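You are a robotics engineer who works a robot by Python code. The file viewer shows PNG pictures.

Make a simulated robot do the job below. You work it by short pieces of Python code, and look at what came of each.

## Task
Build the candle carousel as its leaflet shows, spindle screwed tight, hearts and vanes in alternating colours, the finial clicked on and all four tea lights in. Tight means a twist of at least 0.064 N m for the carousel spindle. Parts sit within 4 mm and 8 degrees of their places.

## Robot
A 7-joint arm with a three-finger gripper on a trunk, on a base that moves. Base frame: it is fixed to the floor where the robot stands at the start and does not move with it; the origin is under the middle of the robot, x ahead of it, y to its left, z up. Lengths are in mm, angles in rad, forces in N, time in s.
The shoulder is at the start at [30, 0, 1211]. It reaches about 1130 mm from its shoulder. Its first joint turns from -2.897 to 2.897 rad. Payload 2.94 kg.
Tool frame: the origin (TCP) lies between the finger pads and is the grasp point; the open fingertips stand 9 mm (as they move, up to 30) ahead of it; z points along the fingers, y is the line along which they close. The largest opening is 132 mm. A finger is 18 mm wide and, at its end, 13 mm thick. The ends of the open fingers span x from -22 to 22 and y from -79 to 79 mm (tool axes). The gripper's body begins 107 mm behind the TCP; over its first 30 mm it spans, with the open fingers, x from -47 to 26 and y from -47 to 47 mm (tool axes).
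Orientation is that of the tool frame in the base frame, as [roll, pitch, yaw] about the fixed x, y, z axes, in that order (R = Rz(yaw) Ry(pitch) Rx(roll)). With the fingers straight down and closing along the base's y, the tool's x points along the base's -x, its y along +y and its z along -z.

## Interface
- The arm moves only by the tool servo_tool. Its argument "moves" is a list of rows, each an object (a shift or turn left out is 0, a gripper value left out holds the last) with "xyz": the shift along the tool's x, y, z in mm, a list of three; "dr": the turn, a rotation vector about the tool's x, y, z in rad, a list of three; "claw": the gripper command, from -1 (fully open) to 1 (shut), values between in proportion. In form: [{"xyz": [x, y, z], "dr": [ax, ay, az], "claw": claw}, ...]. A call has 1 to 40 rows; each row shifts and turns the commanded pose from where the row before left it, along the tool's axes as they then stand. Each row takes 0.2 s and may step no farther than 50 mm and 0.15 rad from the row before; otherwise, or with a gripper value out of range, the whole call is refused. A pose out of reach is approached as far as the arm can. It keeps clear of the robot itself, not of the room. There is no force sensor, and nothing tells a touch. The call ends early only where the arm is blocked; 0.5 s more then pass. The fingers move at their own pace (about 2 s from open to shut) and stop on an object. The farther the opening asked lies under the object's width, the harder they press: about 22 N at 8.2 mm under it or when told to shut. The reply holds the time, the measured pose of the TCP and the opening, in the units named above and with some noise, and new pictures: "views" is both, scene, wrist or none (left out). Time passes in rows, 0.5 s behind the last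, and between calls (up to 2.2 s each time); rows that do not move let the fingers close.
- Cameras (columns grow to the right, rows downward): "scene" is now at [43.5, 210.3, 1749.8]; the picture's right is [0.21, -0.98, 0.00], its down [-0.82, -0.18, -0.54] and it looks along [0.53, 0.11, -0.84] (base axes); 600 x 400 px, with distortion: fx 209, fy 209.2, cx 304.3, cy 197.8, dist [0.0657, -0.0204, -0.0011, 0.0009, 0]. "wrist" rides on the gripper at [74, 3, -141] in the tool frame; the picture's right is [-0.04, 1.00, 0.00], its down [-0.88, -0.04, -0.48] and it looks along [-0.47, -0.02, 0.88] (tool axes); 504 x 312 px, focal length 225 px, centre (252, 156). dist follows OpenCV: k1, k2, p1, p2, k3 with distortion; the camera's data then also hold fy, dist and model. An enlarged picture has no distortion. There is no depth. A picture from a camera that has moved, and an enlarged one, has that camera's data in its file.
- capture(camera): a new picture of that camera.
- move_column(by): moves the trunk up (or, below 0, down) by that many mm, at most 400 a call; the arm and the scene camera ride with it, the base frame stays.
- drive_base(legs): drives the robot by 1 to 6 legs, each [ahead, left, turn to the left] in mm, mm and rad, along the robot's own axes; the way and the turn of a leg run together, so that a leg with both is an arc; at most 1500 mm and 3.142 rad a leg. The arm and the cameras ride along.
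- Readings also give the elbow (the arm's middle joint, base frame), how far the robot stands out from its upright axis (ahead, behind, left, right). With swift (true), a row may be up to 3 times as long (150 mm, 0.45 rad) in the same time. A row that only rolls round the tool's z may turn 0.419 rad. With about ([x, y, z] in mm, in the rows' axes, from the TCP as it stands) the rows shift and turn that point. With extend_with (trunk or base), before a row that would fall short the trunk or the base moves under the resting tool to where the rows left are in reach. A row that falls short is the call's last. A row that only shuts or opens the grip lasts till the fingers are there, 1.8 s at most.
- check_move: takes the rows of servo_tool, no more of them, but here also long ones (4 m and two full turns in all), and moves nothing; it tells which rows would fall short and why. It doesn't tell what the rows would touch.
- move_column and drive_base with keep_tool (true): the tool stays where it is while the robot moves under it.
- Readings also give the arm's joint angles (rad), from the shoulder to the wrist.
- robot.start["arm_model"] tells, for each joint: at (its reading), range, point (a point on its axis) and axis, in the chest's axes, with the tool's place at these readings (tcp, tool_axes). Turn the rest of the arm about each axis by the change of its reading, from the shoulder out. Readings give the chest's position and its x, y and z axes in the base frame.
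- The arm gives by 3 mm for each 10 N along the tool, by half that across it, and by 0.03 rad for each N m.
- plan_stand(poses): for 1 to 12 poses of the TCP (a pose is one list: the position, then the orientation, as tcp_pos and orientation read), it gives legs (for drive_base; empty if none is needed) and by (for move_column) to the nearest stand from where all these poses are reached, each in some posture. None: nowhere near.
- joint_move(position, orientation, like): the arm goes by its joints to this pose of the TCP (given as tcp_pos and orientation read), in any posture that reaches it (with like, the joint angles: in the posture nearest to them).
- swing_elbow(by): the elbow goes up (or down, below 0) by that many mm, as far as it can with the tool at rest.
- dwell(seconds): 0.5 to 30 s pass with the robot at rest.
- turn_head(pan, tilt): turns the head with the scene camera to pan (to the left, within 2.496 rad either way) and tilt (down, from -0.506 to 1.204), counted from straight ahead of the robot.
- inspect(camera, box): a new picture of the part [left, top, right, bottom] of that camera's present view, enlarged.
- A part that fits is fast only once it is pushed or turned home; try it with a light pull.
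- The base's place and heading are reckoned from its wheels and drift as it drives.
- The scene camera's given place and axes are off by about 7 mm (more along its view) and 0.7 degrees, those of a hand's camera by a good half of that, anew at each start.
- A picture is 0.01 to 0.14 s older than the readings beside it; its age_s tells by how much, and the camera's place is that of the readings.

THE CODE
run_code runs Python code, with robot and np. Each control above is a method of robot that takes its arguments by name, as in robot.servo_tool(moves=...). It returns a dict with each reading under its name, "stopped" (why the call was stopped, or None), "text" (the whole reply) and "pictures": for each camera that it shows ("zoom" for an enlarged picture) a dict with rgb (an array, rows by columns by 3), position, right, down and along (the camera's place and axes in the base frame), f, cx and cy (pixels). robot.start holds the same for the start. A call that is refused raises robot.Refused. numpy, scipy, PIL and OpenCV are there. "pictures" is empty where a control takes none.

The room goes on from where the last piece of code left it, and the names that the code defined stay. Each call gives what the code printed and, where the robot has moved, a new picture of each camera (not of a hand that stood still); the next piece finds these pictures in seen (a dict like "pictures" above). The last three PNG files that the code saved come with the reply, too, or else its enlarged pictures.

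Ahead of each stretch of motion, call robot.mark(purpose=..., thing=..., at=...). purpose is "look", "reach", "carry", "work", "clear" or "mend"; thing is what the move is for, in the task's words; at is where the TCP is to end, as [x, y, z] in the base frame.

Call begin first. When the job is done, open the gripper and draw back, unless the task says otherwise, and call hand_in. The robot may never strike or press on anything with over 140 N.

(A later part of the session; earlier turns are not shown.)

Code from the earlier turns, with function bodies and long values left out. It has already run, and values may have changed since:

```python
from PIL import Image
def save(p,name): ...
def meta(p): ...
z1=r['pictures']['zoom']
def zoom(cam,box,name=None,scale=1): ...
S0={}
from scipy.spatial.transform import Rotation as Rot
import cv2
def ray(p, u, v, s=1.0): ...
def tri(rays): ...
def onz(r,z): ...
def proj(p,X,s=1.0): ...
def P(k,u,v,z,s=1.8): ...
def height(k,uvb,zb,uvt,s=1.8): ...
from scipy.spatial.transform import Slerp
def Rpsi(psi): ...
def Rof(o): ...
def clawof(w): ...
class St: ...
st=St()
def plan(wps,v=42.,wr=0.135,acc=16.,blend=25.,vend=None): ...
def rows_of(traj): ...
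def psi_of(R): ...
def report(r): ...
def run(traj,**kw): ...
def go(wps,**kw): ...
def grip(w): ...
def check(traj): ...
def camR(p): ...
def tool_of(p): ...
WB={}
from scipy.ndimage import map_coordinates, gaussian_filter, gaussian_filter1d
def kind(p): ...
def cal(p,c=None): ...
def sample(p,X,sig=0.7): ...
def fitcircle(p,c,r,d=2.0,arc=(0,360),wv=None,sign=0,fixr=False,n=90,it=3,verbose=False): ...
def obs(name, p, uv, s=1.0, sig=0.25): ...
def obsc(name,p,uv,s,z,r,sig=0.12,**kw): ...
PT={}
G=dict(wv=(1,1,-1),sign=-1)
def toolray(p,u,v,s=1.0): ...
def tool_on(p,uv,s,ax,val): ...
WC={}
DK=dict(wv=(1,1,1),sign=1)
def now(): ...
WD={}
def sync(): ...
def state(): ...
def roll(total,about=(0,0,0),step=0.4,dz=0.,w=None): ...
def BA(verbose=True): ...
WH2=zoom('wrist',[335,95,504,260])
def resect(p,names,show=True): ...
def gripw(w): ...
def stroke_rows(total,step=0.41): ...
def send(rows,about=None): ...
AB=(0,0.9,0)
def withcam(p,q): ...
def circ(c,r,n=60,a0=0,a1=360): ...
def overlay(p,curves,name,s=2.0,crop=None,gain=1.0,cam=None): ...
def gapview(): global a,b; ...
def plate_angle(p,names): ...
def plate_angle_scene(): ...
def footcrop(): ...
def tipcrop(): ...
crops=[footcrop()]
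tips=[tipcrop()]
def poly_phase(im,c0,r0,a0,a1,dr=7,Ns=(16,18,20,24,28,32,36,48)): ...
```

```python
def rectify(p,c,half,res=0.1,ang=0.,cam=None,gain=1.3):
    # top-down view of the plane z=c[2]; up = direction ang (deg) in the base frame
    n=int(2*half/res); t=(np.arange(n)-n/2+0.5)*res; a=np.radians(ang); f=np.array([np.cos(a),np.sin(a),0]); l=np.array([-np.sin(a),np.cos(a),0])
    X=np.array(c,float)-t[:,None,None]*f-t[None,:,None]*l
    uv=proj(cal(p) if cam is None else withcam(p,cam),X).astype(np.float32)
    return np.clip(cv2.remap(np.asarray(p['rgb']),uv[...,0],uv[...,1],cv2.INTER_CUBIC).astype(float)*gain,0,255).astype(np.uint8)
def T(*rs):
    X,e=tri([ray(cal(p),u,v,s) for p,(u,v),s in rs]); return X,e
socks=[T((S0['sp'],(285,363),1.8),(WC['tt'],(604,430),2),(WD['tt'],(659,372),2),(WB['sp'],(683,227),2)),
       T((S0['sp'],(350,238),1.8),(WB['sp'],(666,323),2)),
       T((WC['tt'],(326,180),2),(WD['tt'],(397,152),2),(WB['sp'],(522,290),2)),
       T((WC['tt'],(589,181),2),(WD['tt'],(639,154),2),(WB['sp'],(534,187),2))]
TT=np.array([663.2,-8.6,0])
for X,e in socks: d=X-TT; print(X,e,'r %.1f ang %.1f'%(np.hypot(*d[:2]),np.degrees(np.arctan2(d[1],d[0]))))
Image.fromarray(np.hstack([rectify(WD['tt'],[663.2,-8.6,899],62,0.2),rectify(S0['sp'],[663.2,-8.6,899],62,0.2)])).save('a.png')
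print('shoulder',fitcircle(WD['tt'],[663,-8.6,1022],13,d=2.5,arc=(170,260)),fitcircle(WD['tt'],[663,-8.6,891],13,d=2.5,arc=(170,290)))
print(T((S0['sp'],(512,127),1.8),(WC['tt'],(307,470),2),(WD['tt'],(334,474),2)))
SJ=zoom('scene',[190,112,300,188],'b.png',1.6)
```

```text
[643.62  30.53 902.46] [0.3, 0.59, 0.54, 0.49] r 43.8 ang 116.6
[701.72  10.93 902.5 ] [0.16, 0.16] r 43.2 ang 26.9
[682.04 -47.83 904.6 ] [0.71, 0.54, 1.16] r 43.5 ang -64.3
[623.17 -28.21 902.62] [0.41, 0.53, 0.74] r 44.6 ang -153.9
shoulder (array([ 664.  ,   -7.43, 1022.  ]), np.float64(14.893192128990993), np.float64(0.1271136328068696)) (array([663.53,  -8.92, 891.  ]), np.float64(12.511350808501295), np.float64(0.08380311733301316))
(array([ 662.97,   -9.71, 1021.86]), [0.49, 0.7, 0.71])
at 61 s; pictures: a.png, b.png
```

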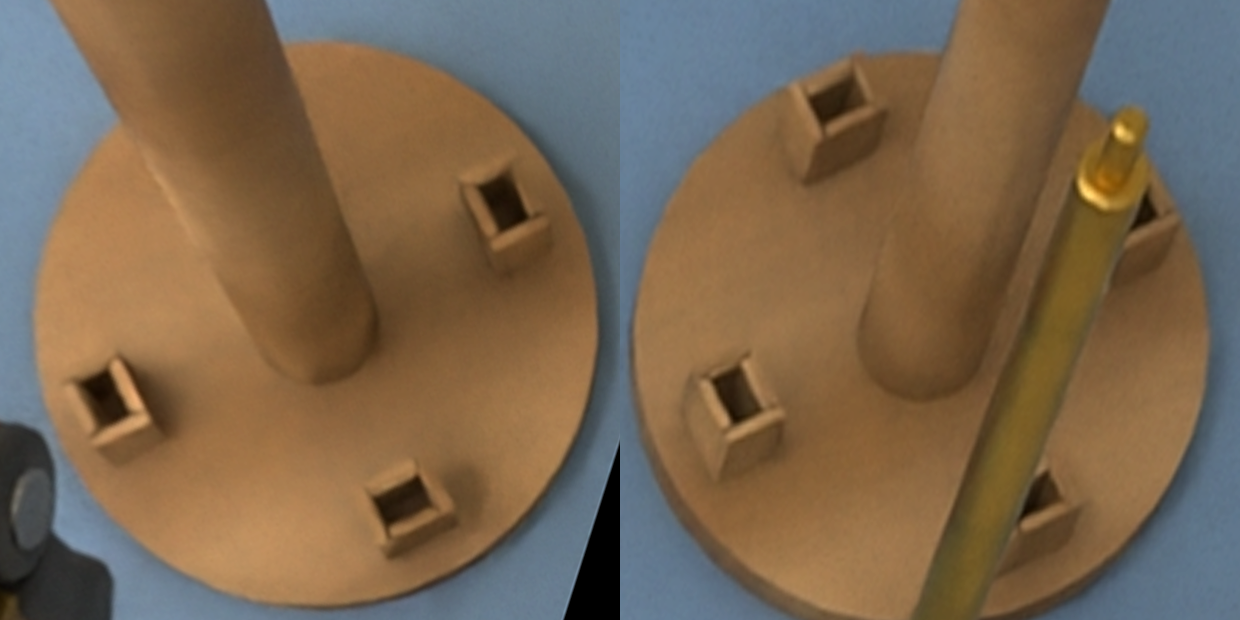

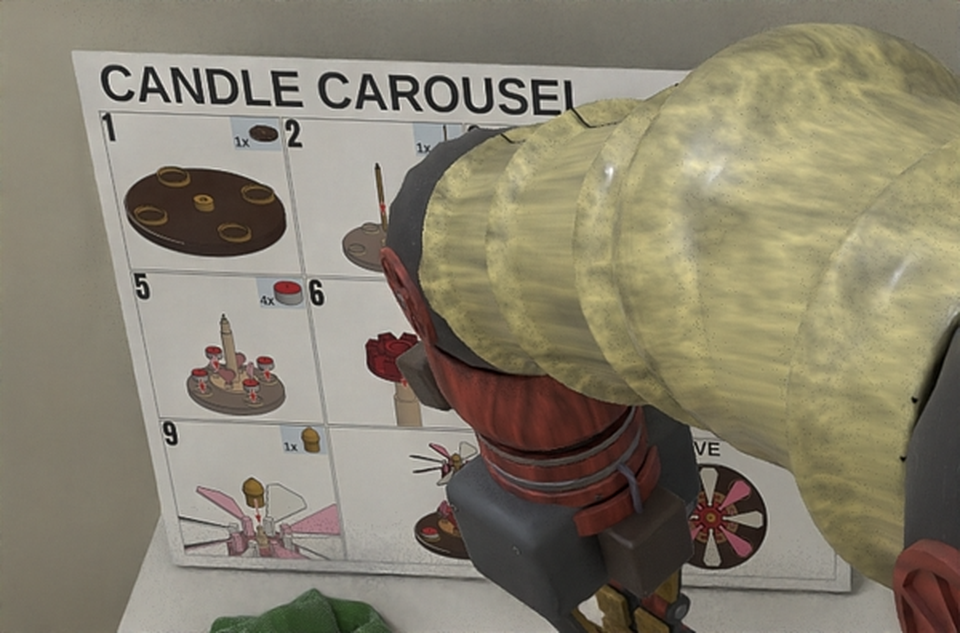

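```python
def Rz(deg): return Rot.from_euler('z',deg,degrees=True).as_matrix()
for uv in [(108,353),(531,369)]: print('leaflet bottom',onz(ray(cal(z1),*uv),882))
for zt in (1080,1120,1160): print(zt,onz(ray(cal(z1),47,33),zt),onz(ray(cal(z1),528,47),zt))
robot.mark(purpose='clear',thing='spindle',at=[float(st.p[0]),float(st.p[1]),1135.])
gripw(30)
R1=Rpsi(116.3); tgt=np.array([663.2,-8.6,1015.])-R1@np.array([0,0.3,0])
p0=st.p.copy()
tr=plan([(p0+[0,0,85],st.R,36),(tgt+[0,0,100],R1,48),(tgt,R1,42)],blend=20)
robot.mark(purpose='reach',thing='turntable',at=tgt.tolist())
print(len(tr)); check(tr); r=run(tr)
a=zoom('wrist',[160,20,340,210],'a.png',2.2)
```

```text
leaflet bottom [587.27 823.79 882.  ]
leaflet bottom [655.94 406.63 882.  ]
1080 [ 807.6   911.55 1080.  ] [ 884.7  455.5 1080. ]
1120 [ 762.06  869.78 1120.  ] [ 834.61  440.6  1120.  ]
1160 [ 716.52  828.01 1160.  ] [ 784.53  425.7  1160.  ]
t 62.1 tcp [ 456.6  454.  1061.3] err [-0.78  0.37 -1.92] rot err(deg) [0.04 0.08 0.14] psi 64.3 w 29.9 J [-0.81  0.32  0.48  1.41  0.    0.92  2.84] stopped None
19
every row is in reach
t 66.6 tcp [ 663.3  -10.  1019.3] err [ 0.37 -1.27  4.3 ] rot err(deg) [-0.14 -0.11  0.07] psi 116.4 w 55.2 J [ 0.02  0.39  0.5   1.38 -0.    0.87  1.1 ] stopped None
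at 67 s; pictures: scene, wrist, a.png
```

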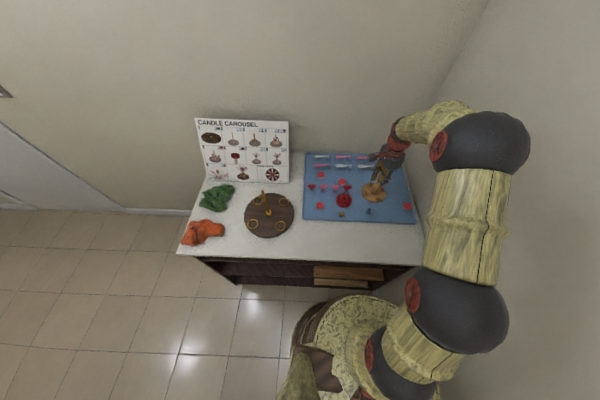

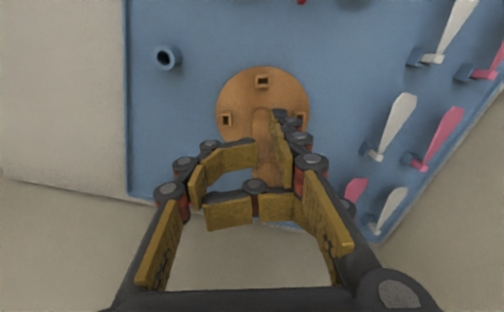

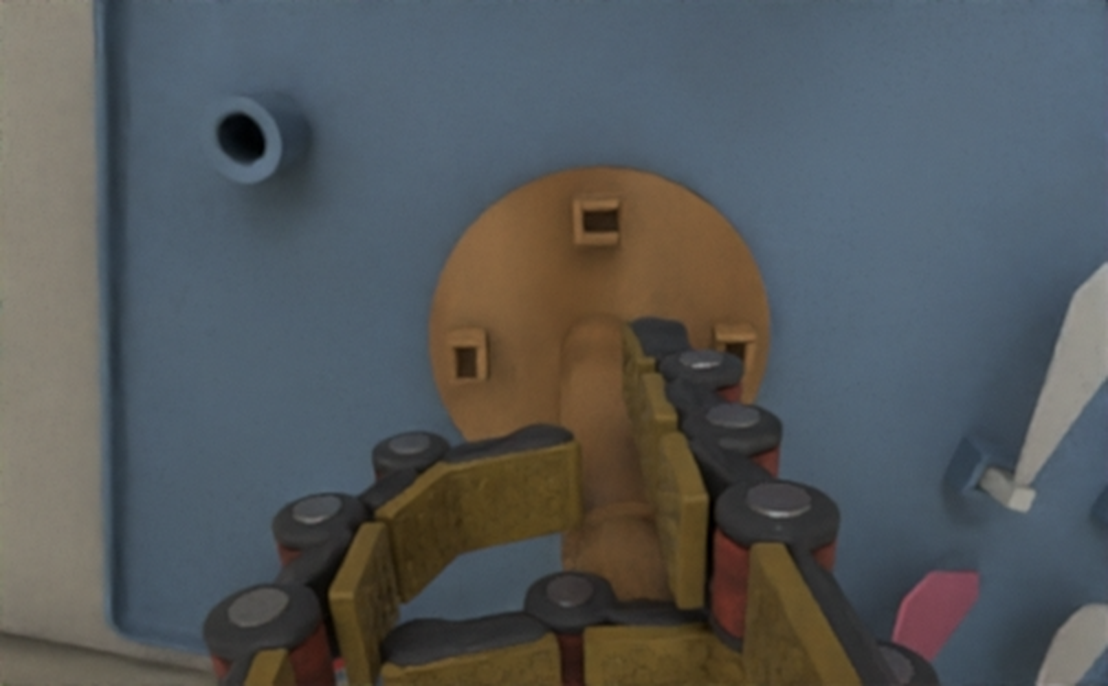

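```python
print(st.last['text'])
p,R=state()
b=zoom('scene',[350,130,420,215],'a.png',2)
c=zoom('wrist',[150,90,370,260],'b.png',2.2)
print(fitcircle(a,[663.2,-8.6,891],58,d=4,arc=(30,200)))
print(plate_angle_scene())
z=zoom('scene',[232,180,308,240],'c.png',1.6)
print(fitcircle(z,PT['boss'],14,d=4,**G))
for q,Q,u in tr: print(q,round(psi_of(Q)),round(u,1))
```

```text
time_s: 66.6
tcp_pos: [663.3, -10.0, 1019.3]
orientation: [3.141, 0.003, 2.031]
gripper_width: 55.2
joint angles: [0.016, 0.391, 0.503, 1.377, -0.003, 0.866, 1.098]
elbow: [311.6, -5.6, 1524.9]
joints allow a turn about the tool's z of: [1.92, -4.014]
trunk travel left (down, up): [-274.0, 266.0]
robot x, y, heading: [-1.8, -0.7, 0.002]
stands out: [722.0, 270.0, 290.0, 270.0]
chest position: [5.1, 1.1, 1210.0]
chest axes: [[1.0, -0.0001, -0.0049], [0.0001, 1.0, -0.0008], [0.0049, 0.0008, 1.0]]
head pan, tilt: [0.209, 1.002]
now [ 665.98  -11.62 1017.67] err [ 3.05 -2.88  2.67] rot [-0.35 -0.1   0.11]
(array([662.58, -11.59, 891.  ]), np.float64(59.11274495093916), np.float64(0.8307003045189241))
[ 0.02 -0.05  0.01]
(array([458.01, 453.33, 912.52]), np.float64(14.02758295809889), np.float64(0.09488678811266738))
[ 457.38  453.63 1074.32] 64 30.8
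[ 457.38  453.63 1101.27] 64 32.7
[ 458.47  451.18 1140.02] 64 35.6
[ 472.09  420.54 1145.84] 68 36.9
[ 488.97  382.59 1143.11] 72 37.8
[ 505.84  344.64 1140.39] 76 38.8
[ 522.71  306.69 1137.66] 81 39.8
[ 539.58  268.74 1134.93] 85 40.8
[ 556.45  230.79 1132.21] 89 41.8
[ 573.32  192.84 1129.48] 94 42.8
[ 590.19  154.89 1126.76] 98 43.8
[ 607.06  116.94 1124.03] 102 44.7
[ 623.93   78.99 1121.3 ] 106 45.7
[ 640.8    41.04 1118.58] 111 46.7
[ 657.42    3.66 1115.27] 115 47.7
[ 662.93   -8.73 1086.35] 116 46.3
[ 662.93   -8.73 1046.71] 116 43.9
[ 662.93   -8.73 1022.93] 116 42.5
[ 662.93   -8.73 1015.  ] 116 42.0
at 67 s; pictures: a.png, b.png, c.png
```

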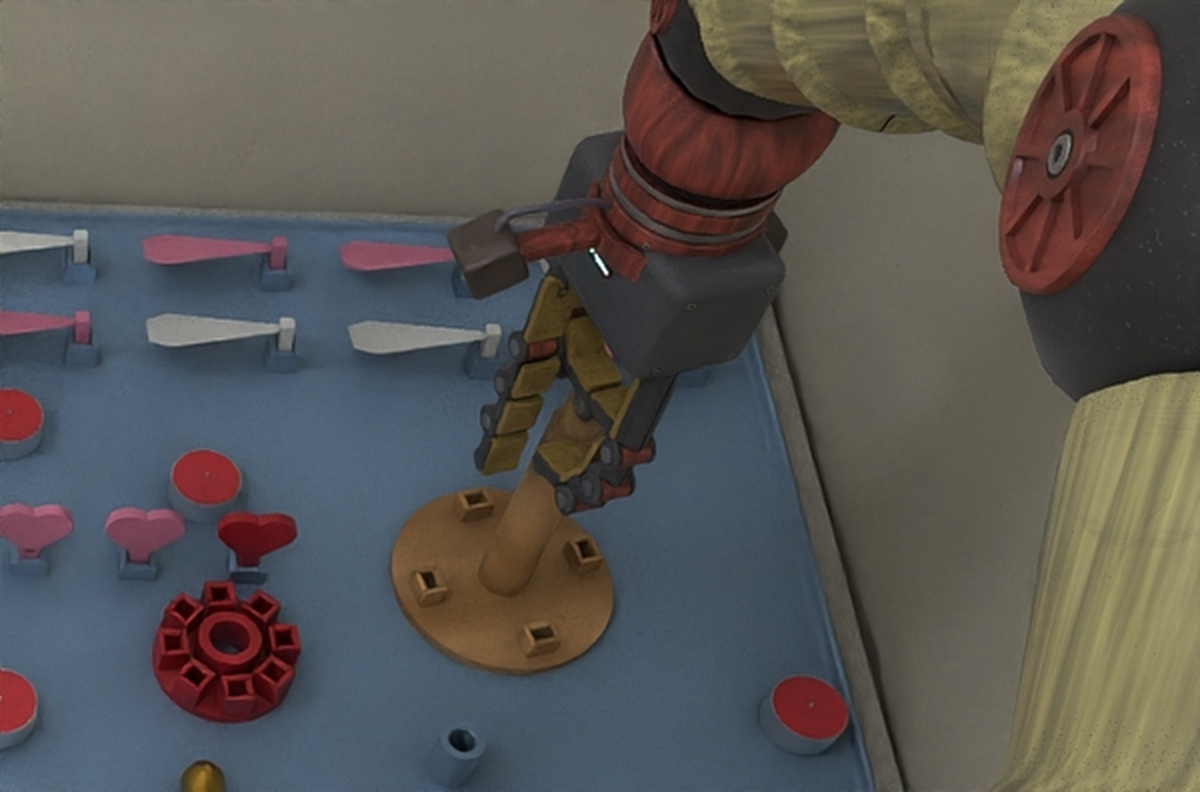

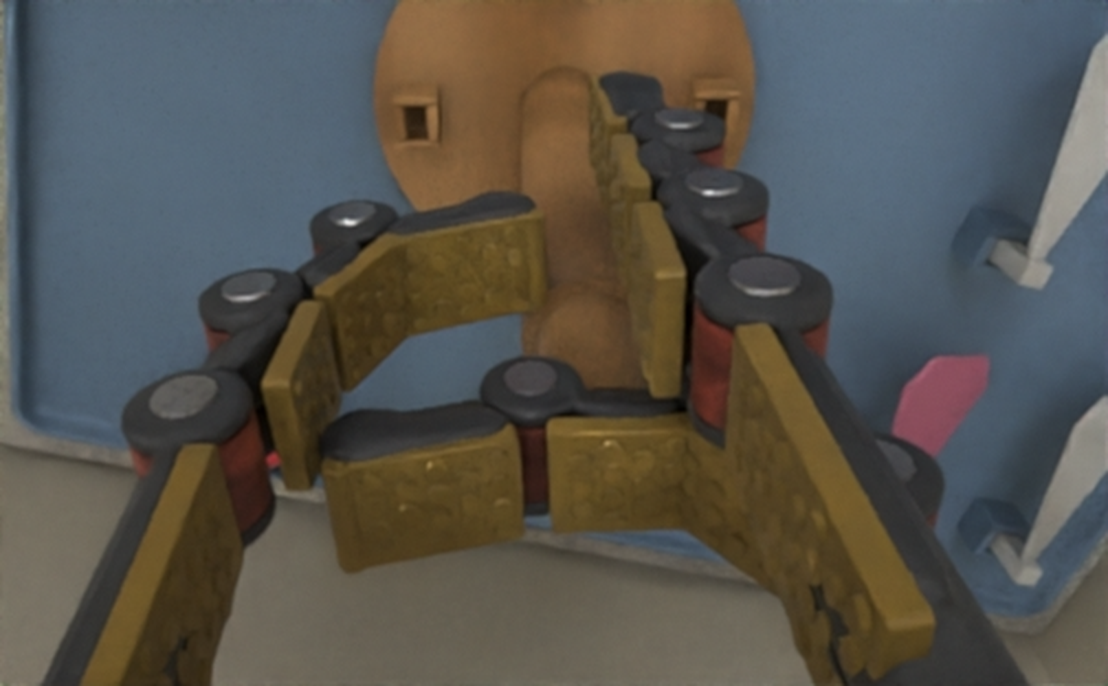

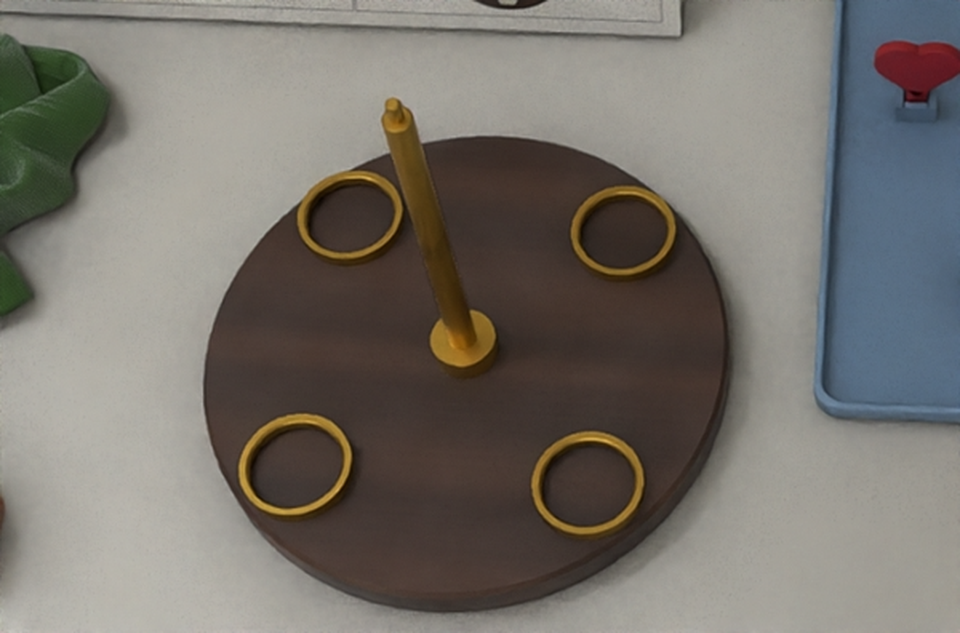

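```python
robot.mark(purpose='mend',thing='turntable',at=(st.p+[0,0,75]).tolist())
r=go([(st.p+[0,0,75],None)],v=8,acc=4)
p,R=state()
a=zoom('wrist',[160,20,340,210],'a.png',2.2)
b=zoom('scene',[350,130,420,215],'b.png',2)
```

```text
t 69.2 tcp [ 663.1   -7.9 1091.2] err [0.17 0.83 1.2 ] rot err(deg) [-0.04  0.08 -0.1 ] psi 116.2 w 44.0 J [0.01 0.33 0.45 1.37 0.   0.99 1.1 ] stopped None
now [ 663.9    -8.69 1090.32] err [0.97 0.05 0.32] rot [-0.07  0.12 -0.02]
at 69 s; pictures: scene, wrist, a.png, b.png
```

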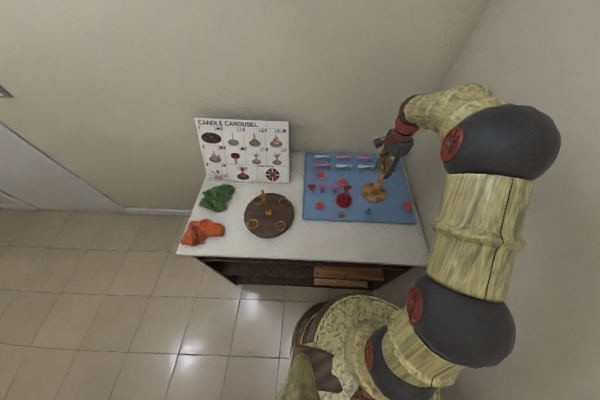

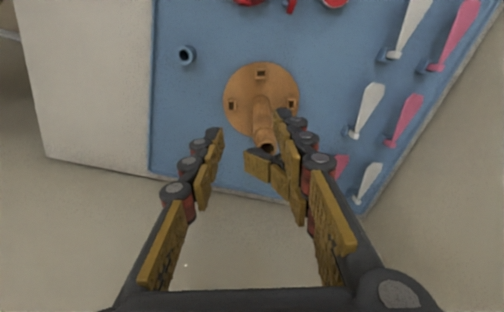

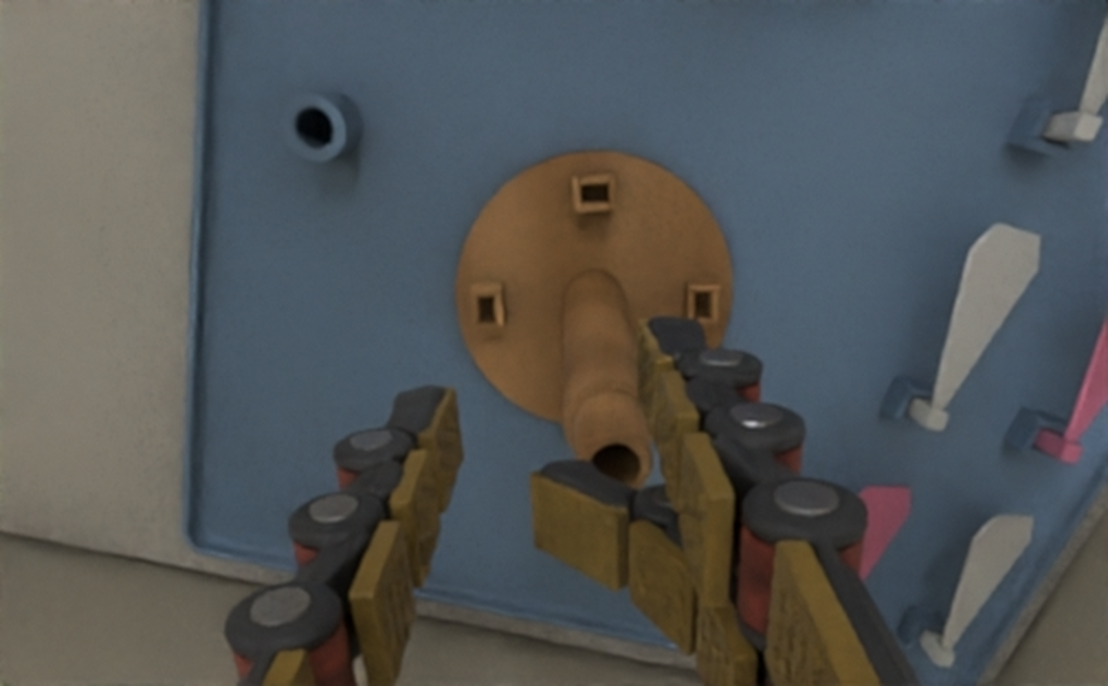

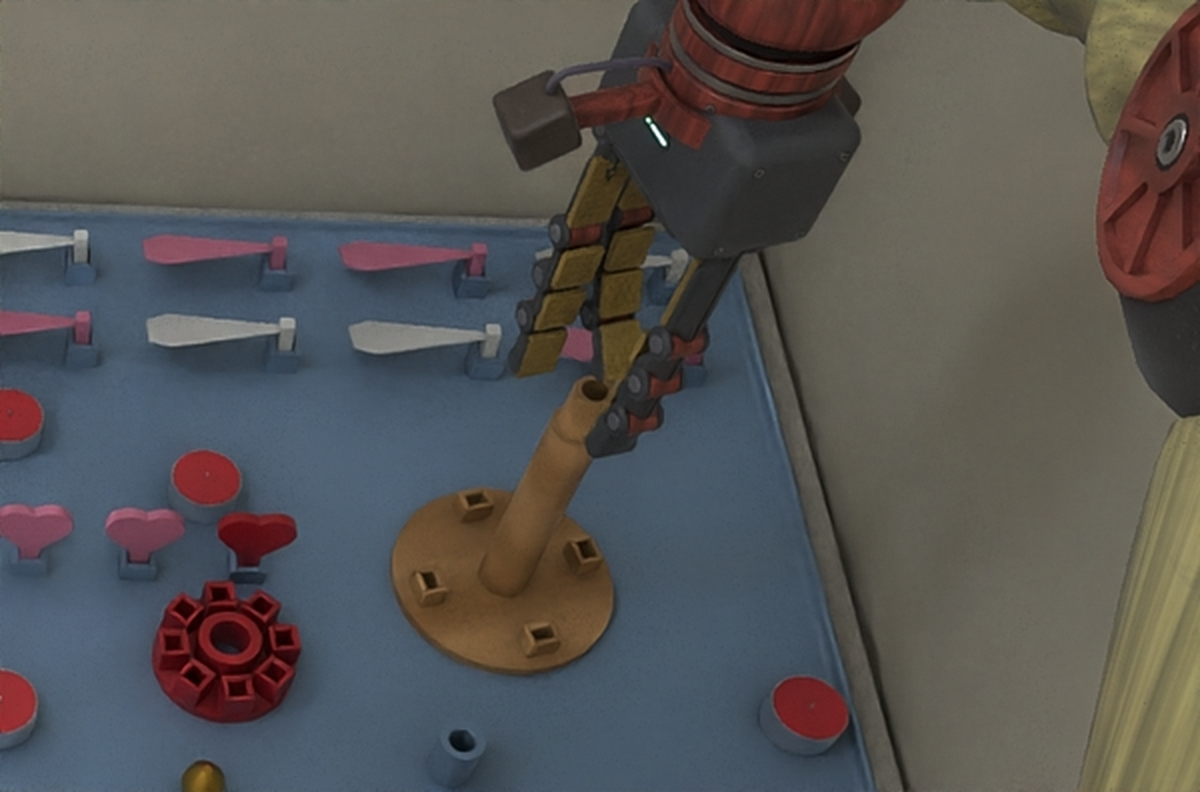

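```python
print('tube top',T((a,(618,460),2.2),(b,(594,389),2)))
print(fitcircle(b,[662.5,-11,891],58,d=4,arc=(0,130)),fitcircle(a,[662.5,-11,891],58,d=4,arc=(30,200)))
gripw(100)
a=zoom('wrist',[100,20,400,260],'a.png',2.2)
```

```text
tube top (array([ 686.67,  -18.85, 1044.79]), [0.53, 0.53])
(array([662.37, -15.61, 891.  ]), np.float64(61.04618247415689), np.float64(0.793795553854423)) (array([664.15,  -9.75, 891.  ]), np.float64(59.09794206852801), np.float64(1.431923055238986))
t 70.6 tcp [ 663.1   -7.9 1091.4] err [0.17 0.83 1.4 ] rot err(deg) [-0.14 -0.11 -0.16] psi 116.1 w 99.9 J [ 0.01  0.33  0.45  1.38 -0.    0.99  1.1 ] stopped None
at 71 s; pictures: scene, wrist, a.png
```

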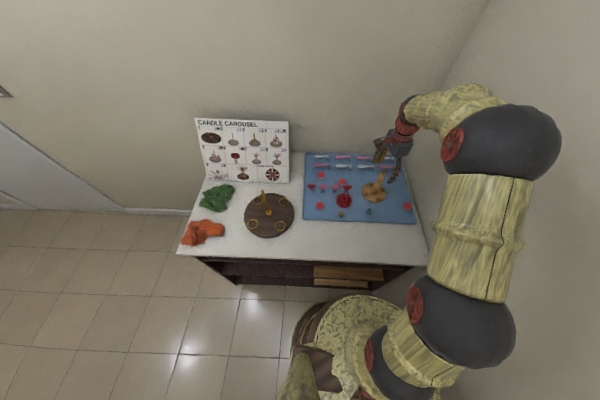

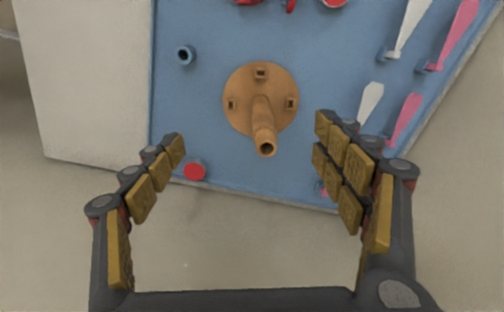

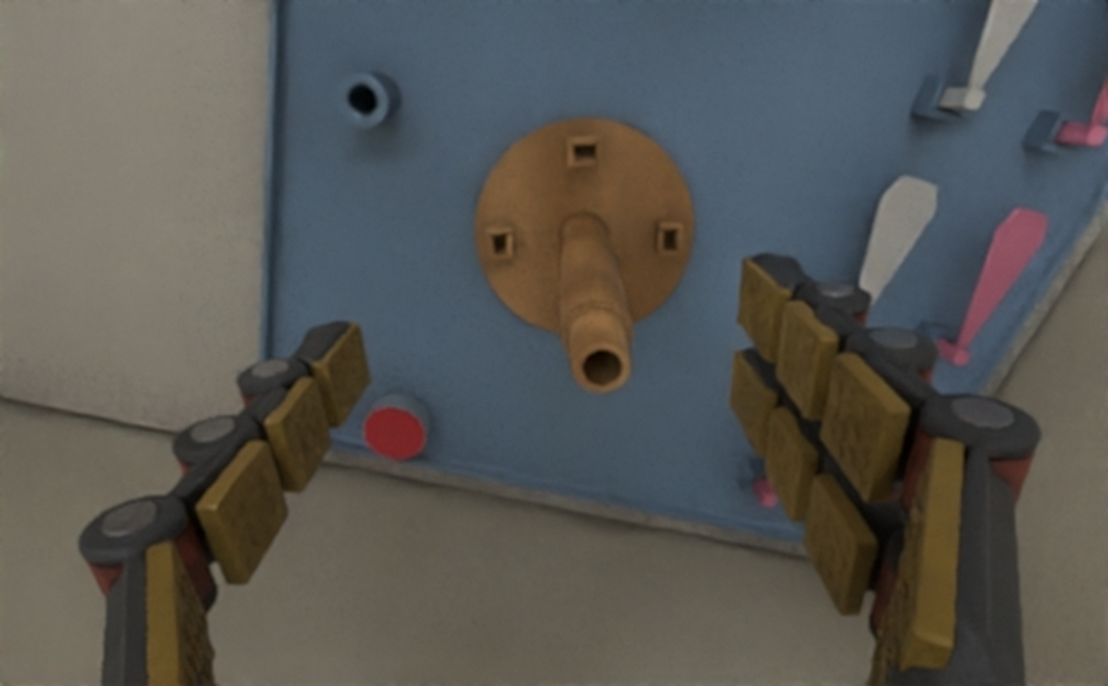

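```python
WK=zoom('wrist',[205,50,325,170]); b=zoom('scene',[350,160,420,215],'b.png',1.6)
c1=fitcircle(WK,[686,-19,891],58,d=5,arc=(30,200),it=4); print(c1)
print(fitcircle(b,[686,-19,891],58,d=5,arc=(0,130),it=4))
print(fitcircle(WK,[686,-19,1046.7],6.33,d=3,it=4,**DK))
overlay(WH2,[circ([663.2,-8.6,891],58),circ([686,-19,891],58)],'a.png',s=2)
overlay(b,[circ([663.2,-8.6,891],58),circ([686,-19,891],58),circ(PT['hold'],11),circ(PT['hub'],16),circ(PT['tR'],19)],'b.png',s=1.8)
overlay(WK,[circ([663.2,-8.6,891],58),circ([686,-19,891],58)],'c.png',s=2)
```

```text
(array([685.8 , -18.63, 891.  ]), np.float64(57.830461681309664), np.float64(0.06399046477447712))
(array([684.08, -20.42, 891.  ]), np.float64(59.014859725439536), np.float64(0.23750031534972038))
(array([ 686.01,  -18.88, 1046.7 ]), np.float64(6.336529938605209), np.float64(0.056805642575632476))
at 71 s; pictures: a.png, b.png, c.png
```

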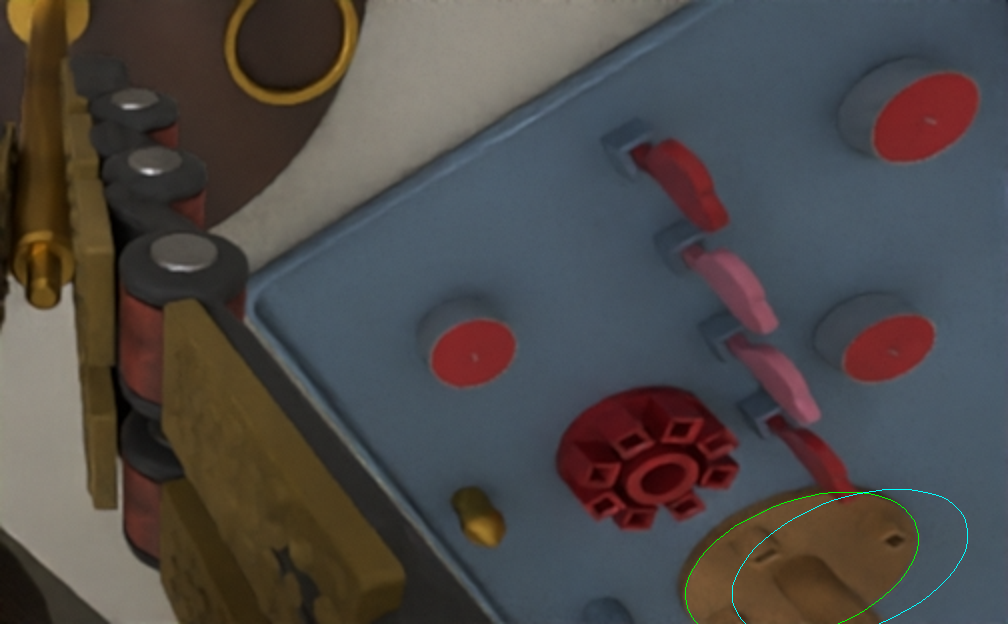

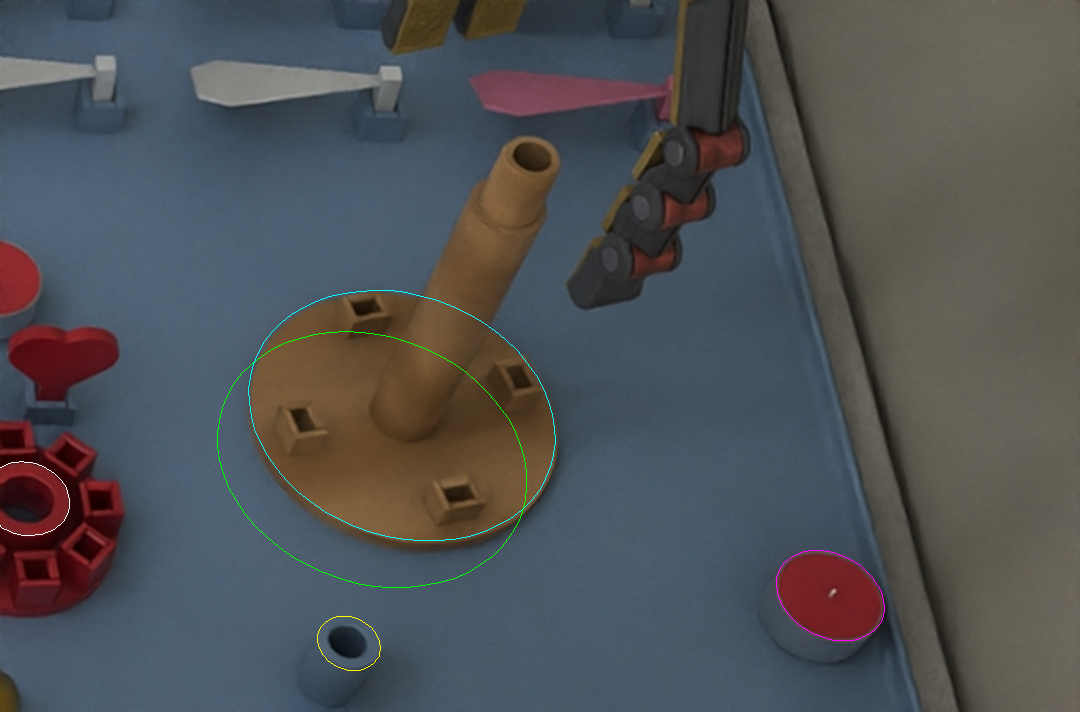

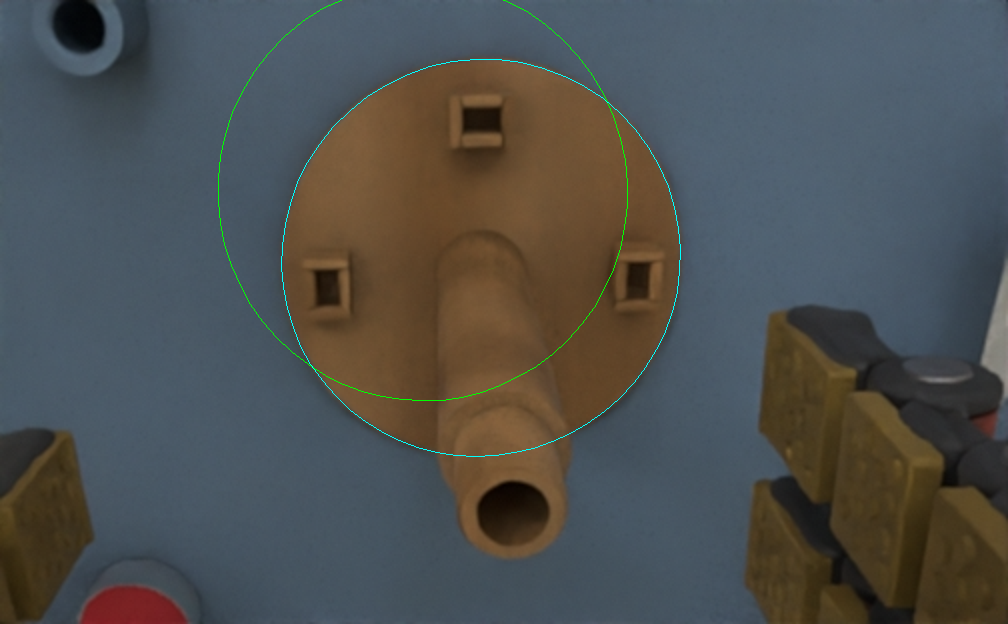

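```python
def plan(wps,v=42.,wr=0.135,acc=10.,blend=25.,claws=None):
    """wps: (pos,R[,w[,vmax]]); w is ordered at the start of that leg. Rounded corners, speed limited by curvature."""
    Ps=[st.p.copy()];Rs=[st.R.copy()];Ws=[];Vs=[]
    for wp in wps:
        Ps.append(np.array(wp[0],float));Rs.append(Rs[-1] if wp[1] is None else wp[1])
        Ws.append(wp[2] if len(wp)>2 else None);Vs.append(wp[3] if len(wp)>3 and wp[3] else v)
    Ps=np.array(Ps)
    L=[max(np.linalg.norm(Ps[i+1]-Ps[i]),Rot.from_matrix(Rs[i].T@Rs[i+1]).magnitude()/wr*v,1e-2) for i in range(len(Ps)-1)]
    S=np.r_[0,np.cumsum(L)]; T=S[-1]; sl=Slerp(S,Rot.from_matrix(np.array(Rs)))
    bl=blend if isinstance(blend,(list,tuple)) else [blend]*len(Ps)
    def pos(s):
        p=np.array([np.interp(s,S,Ps[:,k]) for k in range(3)])
        for i in range(1,len(Ps)-1):
            b=min(bl[i-1],0.49*L[i-1],0.49*L[i])
            if abs(s-S[i])<b:
                t=(s-S[i]+b)/(2*b); A=Ps[i]+(Ps[i-1]-Ps[i])*b/L[i-1]; B=Ps[i]+(Ps[i+1]-Ps[i])*b/L[i]
                p=(1-t)**2*A+2*t*(1-t)*Ps[i]+t*t*B
        return p
    N=max(int(T/0.5),20); s=np.linspace(0,T,N+1); ds=T/N; X=np.array([pos(x) for x in s])
    k=np.r_[0,np.linalg.norm(np.diff(X,2,axis=0),axis=1)/ds**2,0]
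    leg=np.clip(np.searchsorted(S,s,side='right')-1,0,len(L)-1)
    vm=np.minimum(np.array(Vs,float)[leg],np.sqrt(acc/np.maximum(k,1e-9))); vm[0]=vm[-1]=0
    for i in range(1,N+1): vm[i]=min(vm[i],np.sqrt(vm[i-1]**2+2*acc*ds))
    for i in range(N-1,-1,-1): vm[i]=min(vm[i],np.sqrt(vm[i+1]**2+2*acc*ds))
    t=np.r_[0,np.cumsum(2*ds/(vm[1:]+vm[:-1]))]; n=max(1,int(np.ceil(t[-1]-0.05)))
    ss=np.interp(np.arange(1,n+1)*t[-1]/n,t,s); out=[]; w=st.w; prev=0
    for x in ss:
        for j in range(len(L)):
            if S[j]<=prev+1e-9 and Ws[j] is not None: w=Ws[j]
        if x>=T-1e-9:
            for j in range(len(L)):
                if Ws[j] is not None: w=Ws[j]
        out.append((pos(x),sl([min(x,T)]).as_matrix()[0],w)); prev=x
    return out
TT=np.array([685.9,-18.7,0])
for uv in [(482,120),(327,288),(638,280)]:
    d=onz(ray(cal(WK),*uv,2),902.6)-TT; print(np.hypot(*d[:2]),np.degrees(np.arctan2(d[1],d[0])))
R1=st.R.copy(); tgt=np.array([685.6,-18.9,1015.])-R1@np.array([0,0.3,0])
robot.mark(purpose='reach',thing='turntable',at=tgt.tolist())
tr=plan([(tgt+[0,0,65],R1,56,12),(tgt,R1,None,16)],blend=8,acc=6)
print(len(tr)); r=run(tr)
a=zoom('wrist',[160,20,340,210],'a.png',2.2)
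```

```text
43.96437558916444 114.6840421640026
44.01408448319521 -155.03311991735293
43.93547320332177 24.877878015460198
10
t 73.0 tcp [ 685.7  -19.1 1014.6] err [ 0.37 -0.07 -0.4 ] rot err(deg) [-0.27  0.16 -0.1 ] psi 116.2 w 56.1 J [ 0.03  0.45  0.48  1.32 -0.01  0.9   1.09] stopped None
at 73 s; pictures: scene, wrist, a.png
```

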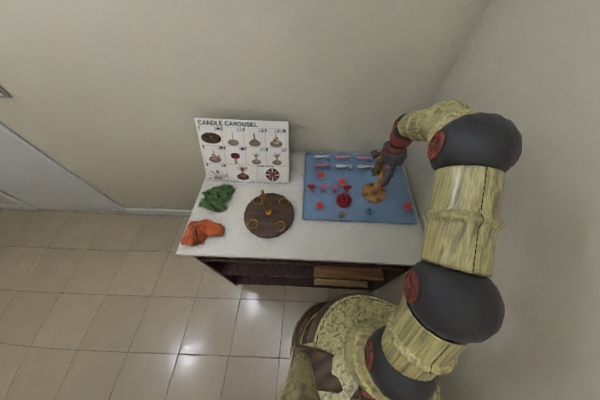

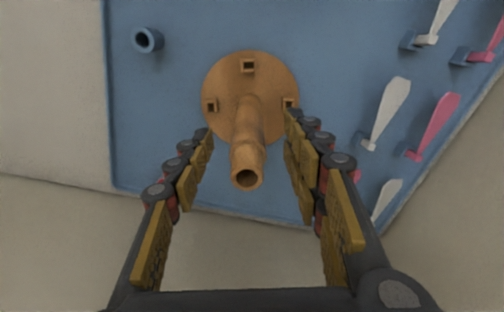

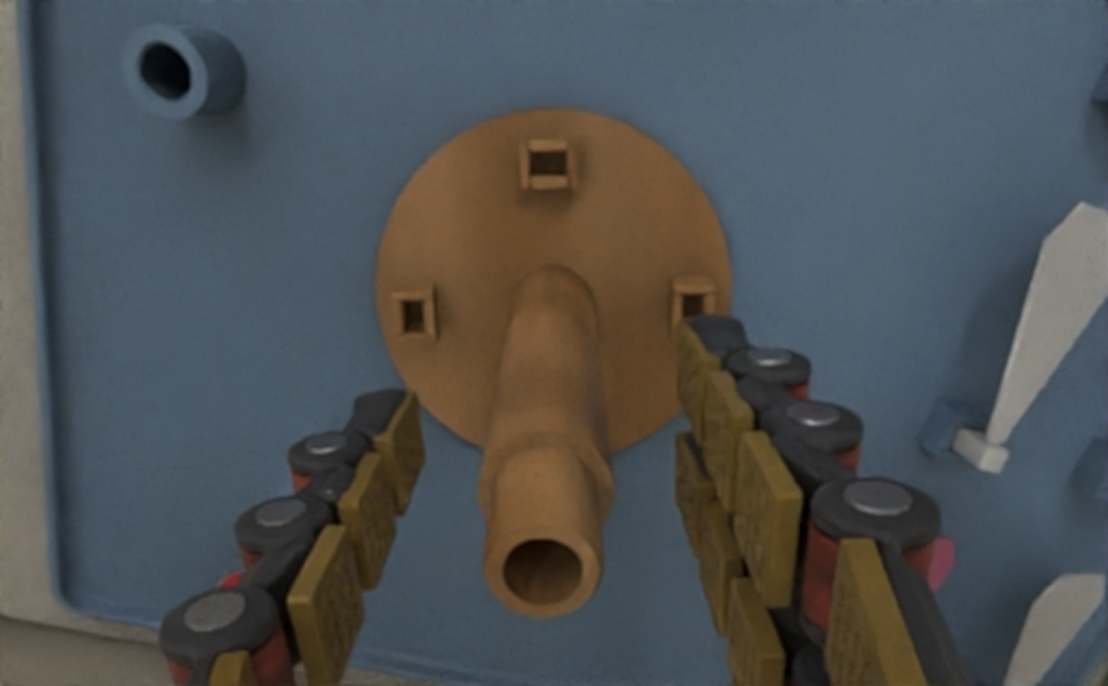

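```python
WL={'v':zoom('wrist',[345,0,504,230]),'v1':zoom('wrist',[345,65,465,180]),'v2':zoom('wrist',[390,0,504,90])}
gripw(0)
g=zoom('wrist',[160,20,340,210],'a.png',2.2)
B=PT['boss']; R2=Rpsi(99.45)
robot.mark(purpose='carry',thing='turntable',at=[B[0],B[1],1042.])
p0=st.p.copy(); tgt=np.array([B[0],B[1],1240.])-R2@np.array([0,0.3,0])
u=(tgt-p0)*[1,1,0]; u/=np.linalg.norm(u)
tr=plan([(p0+[0,0,90],None),(tgt-u*150+[0,0,5],R2),(tgt,R2)],blend=[35,60])
print(len(tr)); check(tr); r=run(tr)
p,R=state()
WM=zoom('wrist',[170,20,340,200],'b.png',2.2); SM=zoom('scene',[225,150,305,240],'c.png',2)
```

```text
t 74.8 tcp [ 686.1  -18.7 1014.4] err [ 0.77  0.33 -0.6 ] rot err(deg) [-0.19  0.13 -0.1 ] psi 116.2 w 24.9 J [ 0.03  0.45  0.48  1.32 -0.    0.89  1.08] stopped None
21
every row is in reach
t 79.5 tcp [ 459.   453.9 1239.2] err [ 1.23  0.61 -0.8 ] rot err(deg) [-0.03  0.2   0.13] psi 99.6 w 24.9 J [-0.81  0.24  0.32  1.31  0.    1.26  2.22] stopped None
now [ 459.16  452.58 1240.06] err [ 1.39 -0.71  0.06] rot [ 0.02  0.05 -0.04]
at 80 s; pictures: scene, wrist, a.png, b.png, c.png
```

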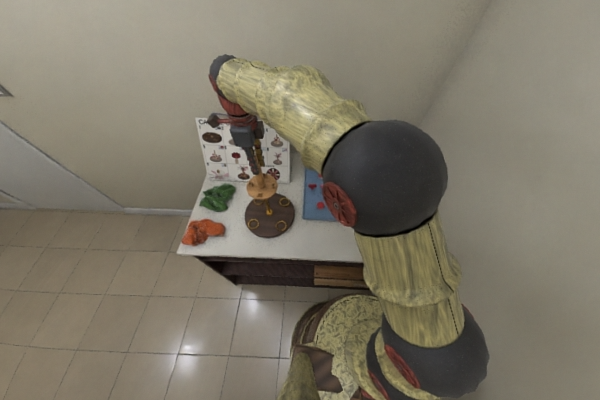

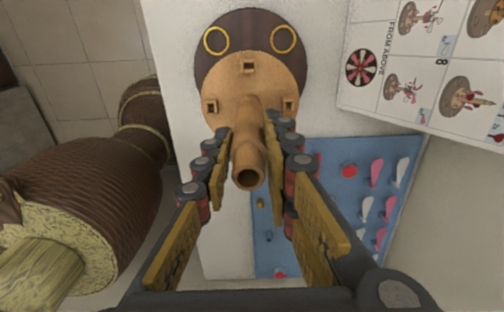

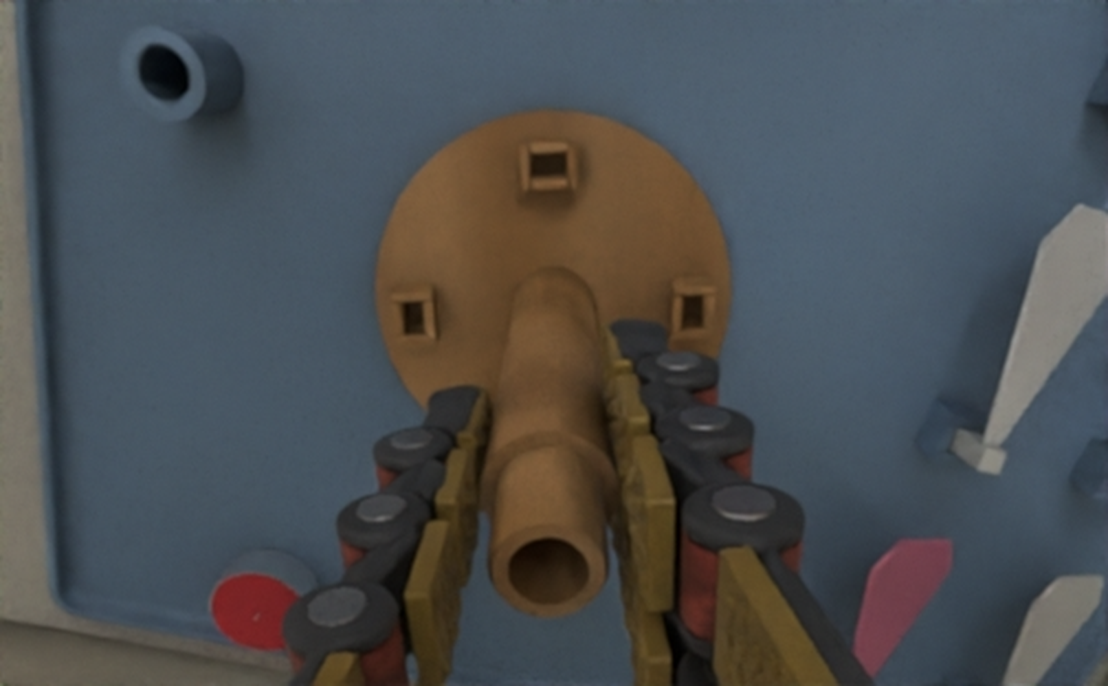

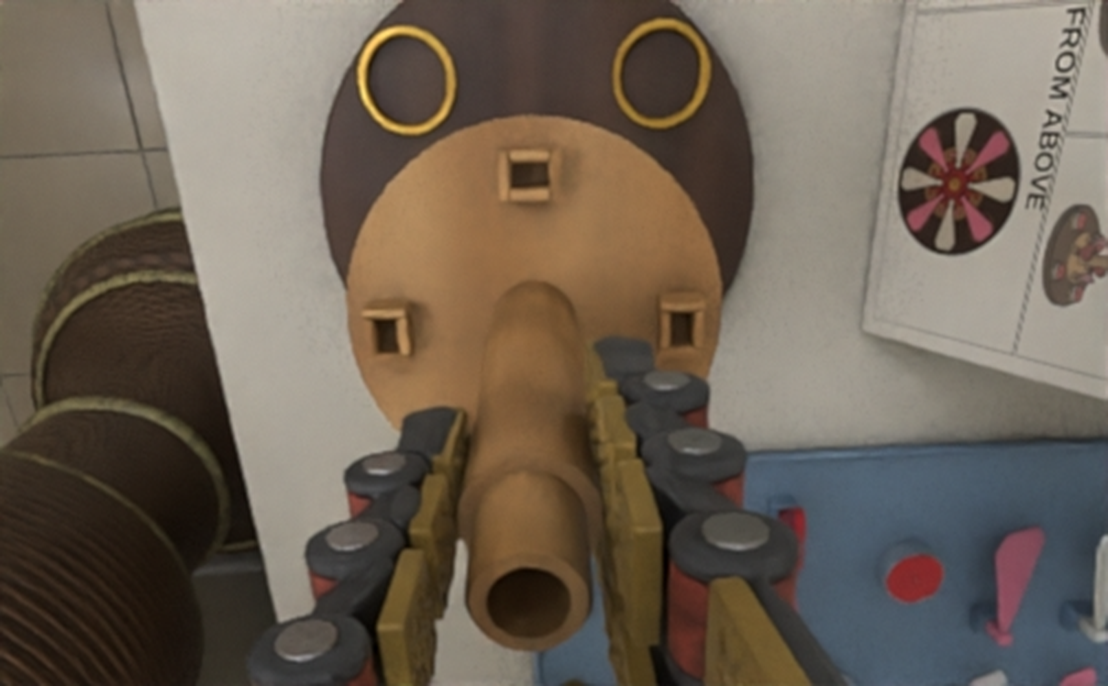

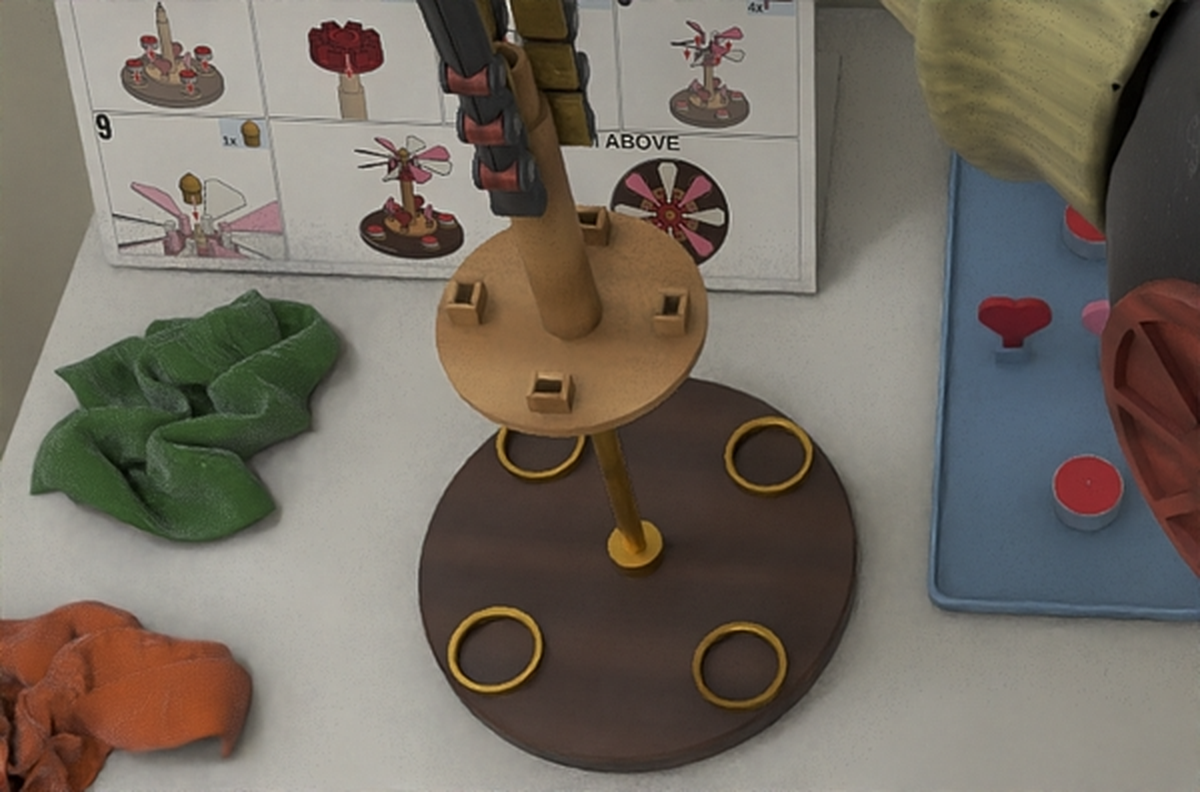

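```python
def onaxis(r,xy):
    o,d=r; t=((np.array(xy[:2])-o[:2])@d[:2])/(d[:2]@d[:2]); return o+d*t
print('tip in scene',onaxis(ray(cal(z),392,103,1.6),B), 'boss',fitcircle(z,B,14,d=3,**G)[0])
WMr=zoom('wrist',[190,10,310,110])
q=resect(WMr,['rFL','rNL'])
for k in ['rFL','rNL']: print(k,fitcircle(WM,PT[k],23.45,d=3,**G)[0]-PT[k])
print('disc wrist',fitcircle(WM,[B[0],B[1],1116.4],57.9,d=4,arc=(0,200),it=4))
print('top wrist',fitcircle(WM,[B[0],B[1],1272],6.33,d=2,it=4,**DK))
print('disc scene',fitcircle(SM,[B[0],B[1],1116.4],57.9,d=4,arc=(-70,130),it=4))
print('boss scene',fitcircle(SM,B,14,d=3,**G),[fitcircle(SM,PT[k],23.45,d=3,**G)[0]-PT[k] for k in ['rNL','rNR','rFR']])
pts=[onz(ray(cal(SM),*uv,2),1128) for uv in [(464,292),(549,386),(670,301)]]; print(pts,(pts[0]+pts[2])/2)
pts=[onz(ray(cal(WM),*uv,2.2),1128) for uv in [(386,335),(529,176),(682,326)]]; print(pts,(pts[0]+pts[2])/2)
```

```text
tip in scene [ 458.05  453.35 1091.88] boss [458.01 453.32 912.52]
resect [ 458.41  452.64 1239.09] vs given [-0.75  0.06 -0.97] res 0.6
rFL [0.72 0.11 0.  ]
rNL [0.54 0.07 0.  ]
disc wrist (array([ 459.17,  452.84, 1116.4 ]), np.float64(57.94901216319459), np.float64(0.09468154996546829))
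top wrist (array([ 459.67,  453.08, 1272.  ]), np.float64(6.373529168155035), np.float64(0.05737303679743766))
disc scene (array([ 458.26,  452.43, 1116.4 ]), np.float64(57.81455747468765), np.float64(0.20093062248075455))
boss scene (array([458.04, 453.55, 912.52]), np.float64(13.966614358919209), np.float64(0.13648079755723508)) [array([-0.09,  0.27,  0.  ]), array([-0.28,  0.19,  0.  ]), array([-0.12,  0.29,  0.  ])]
[array([ 452.27,  496.08, 1128.  ]), array([ 414.31,  445.87, 1128.  ]), array([ 465.93,  409.69, 1128.  ])] [ 459.1   452.88 1128.  ]
[array([ 415.46,  446.91, 1128.  ]), array([ 452.97,  495.96, 1128.  ]), array([ 502.59,  459.9 , 1128.  ])] [ 459.03  453.41 1128.  ]
at 80 s; pictures: 190_zoom.png
```

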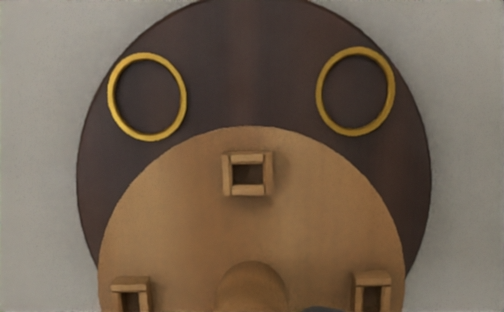

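```python
t0=st.p+[-0.4,0.5,0]
r=go([(t0+[0,0,-14],None,None,10),(t0+[0,0,-42],None,None,5)],acc=5,blend=3)
p,R=state()
WM2=zoom('wrist',[170,20,340,200],'b.png',2.2)
print('disc',fitcircle(WM2,[B[0],B[1],st.p[2]-123.6],57.9,d=4,arc=(0,200),it=4))
```

```text
t 81.6 tcp [ 456.6  455.  1198.6] err [-0.77  1.21  0.6 ] rot err(deg) [ 0.07 -0.08  0.07] psi 99.5 w 24.9 J [-0.82  0.25  0.36  1.35  0.    1.18  2.22] stopped None
now [ 457.67  452.9  1199.25] err [ 0.3  -0.89  1.25] rot [-0.01 -0.16  0.03]
disc (array([ 458.35,  452.21, 1074.4 ]), np.float64(58.11933444904265), np.float64(0.10638736440411023))
at 82 s; pictures: scene, wrist, b.png
```

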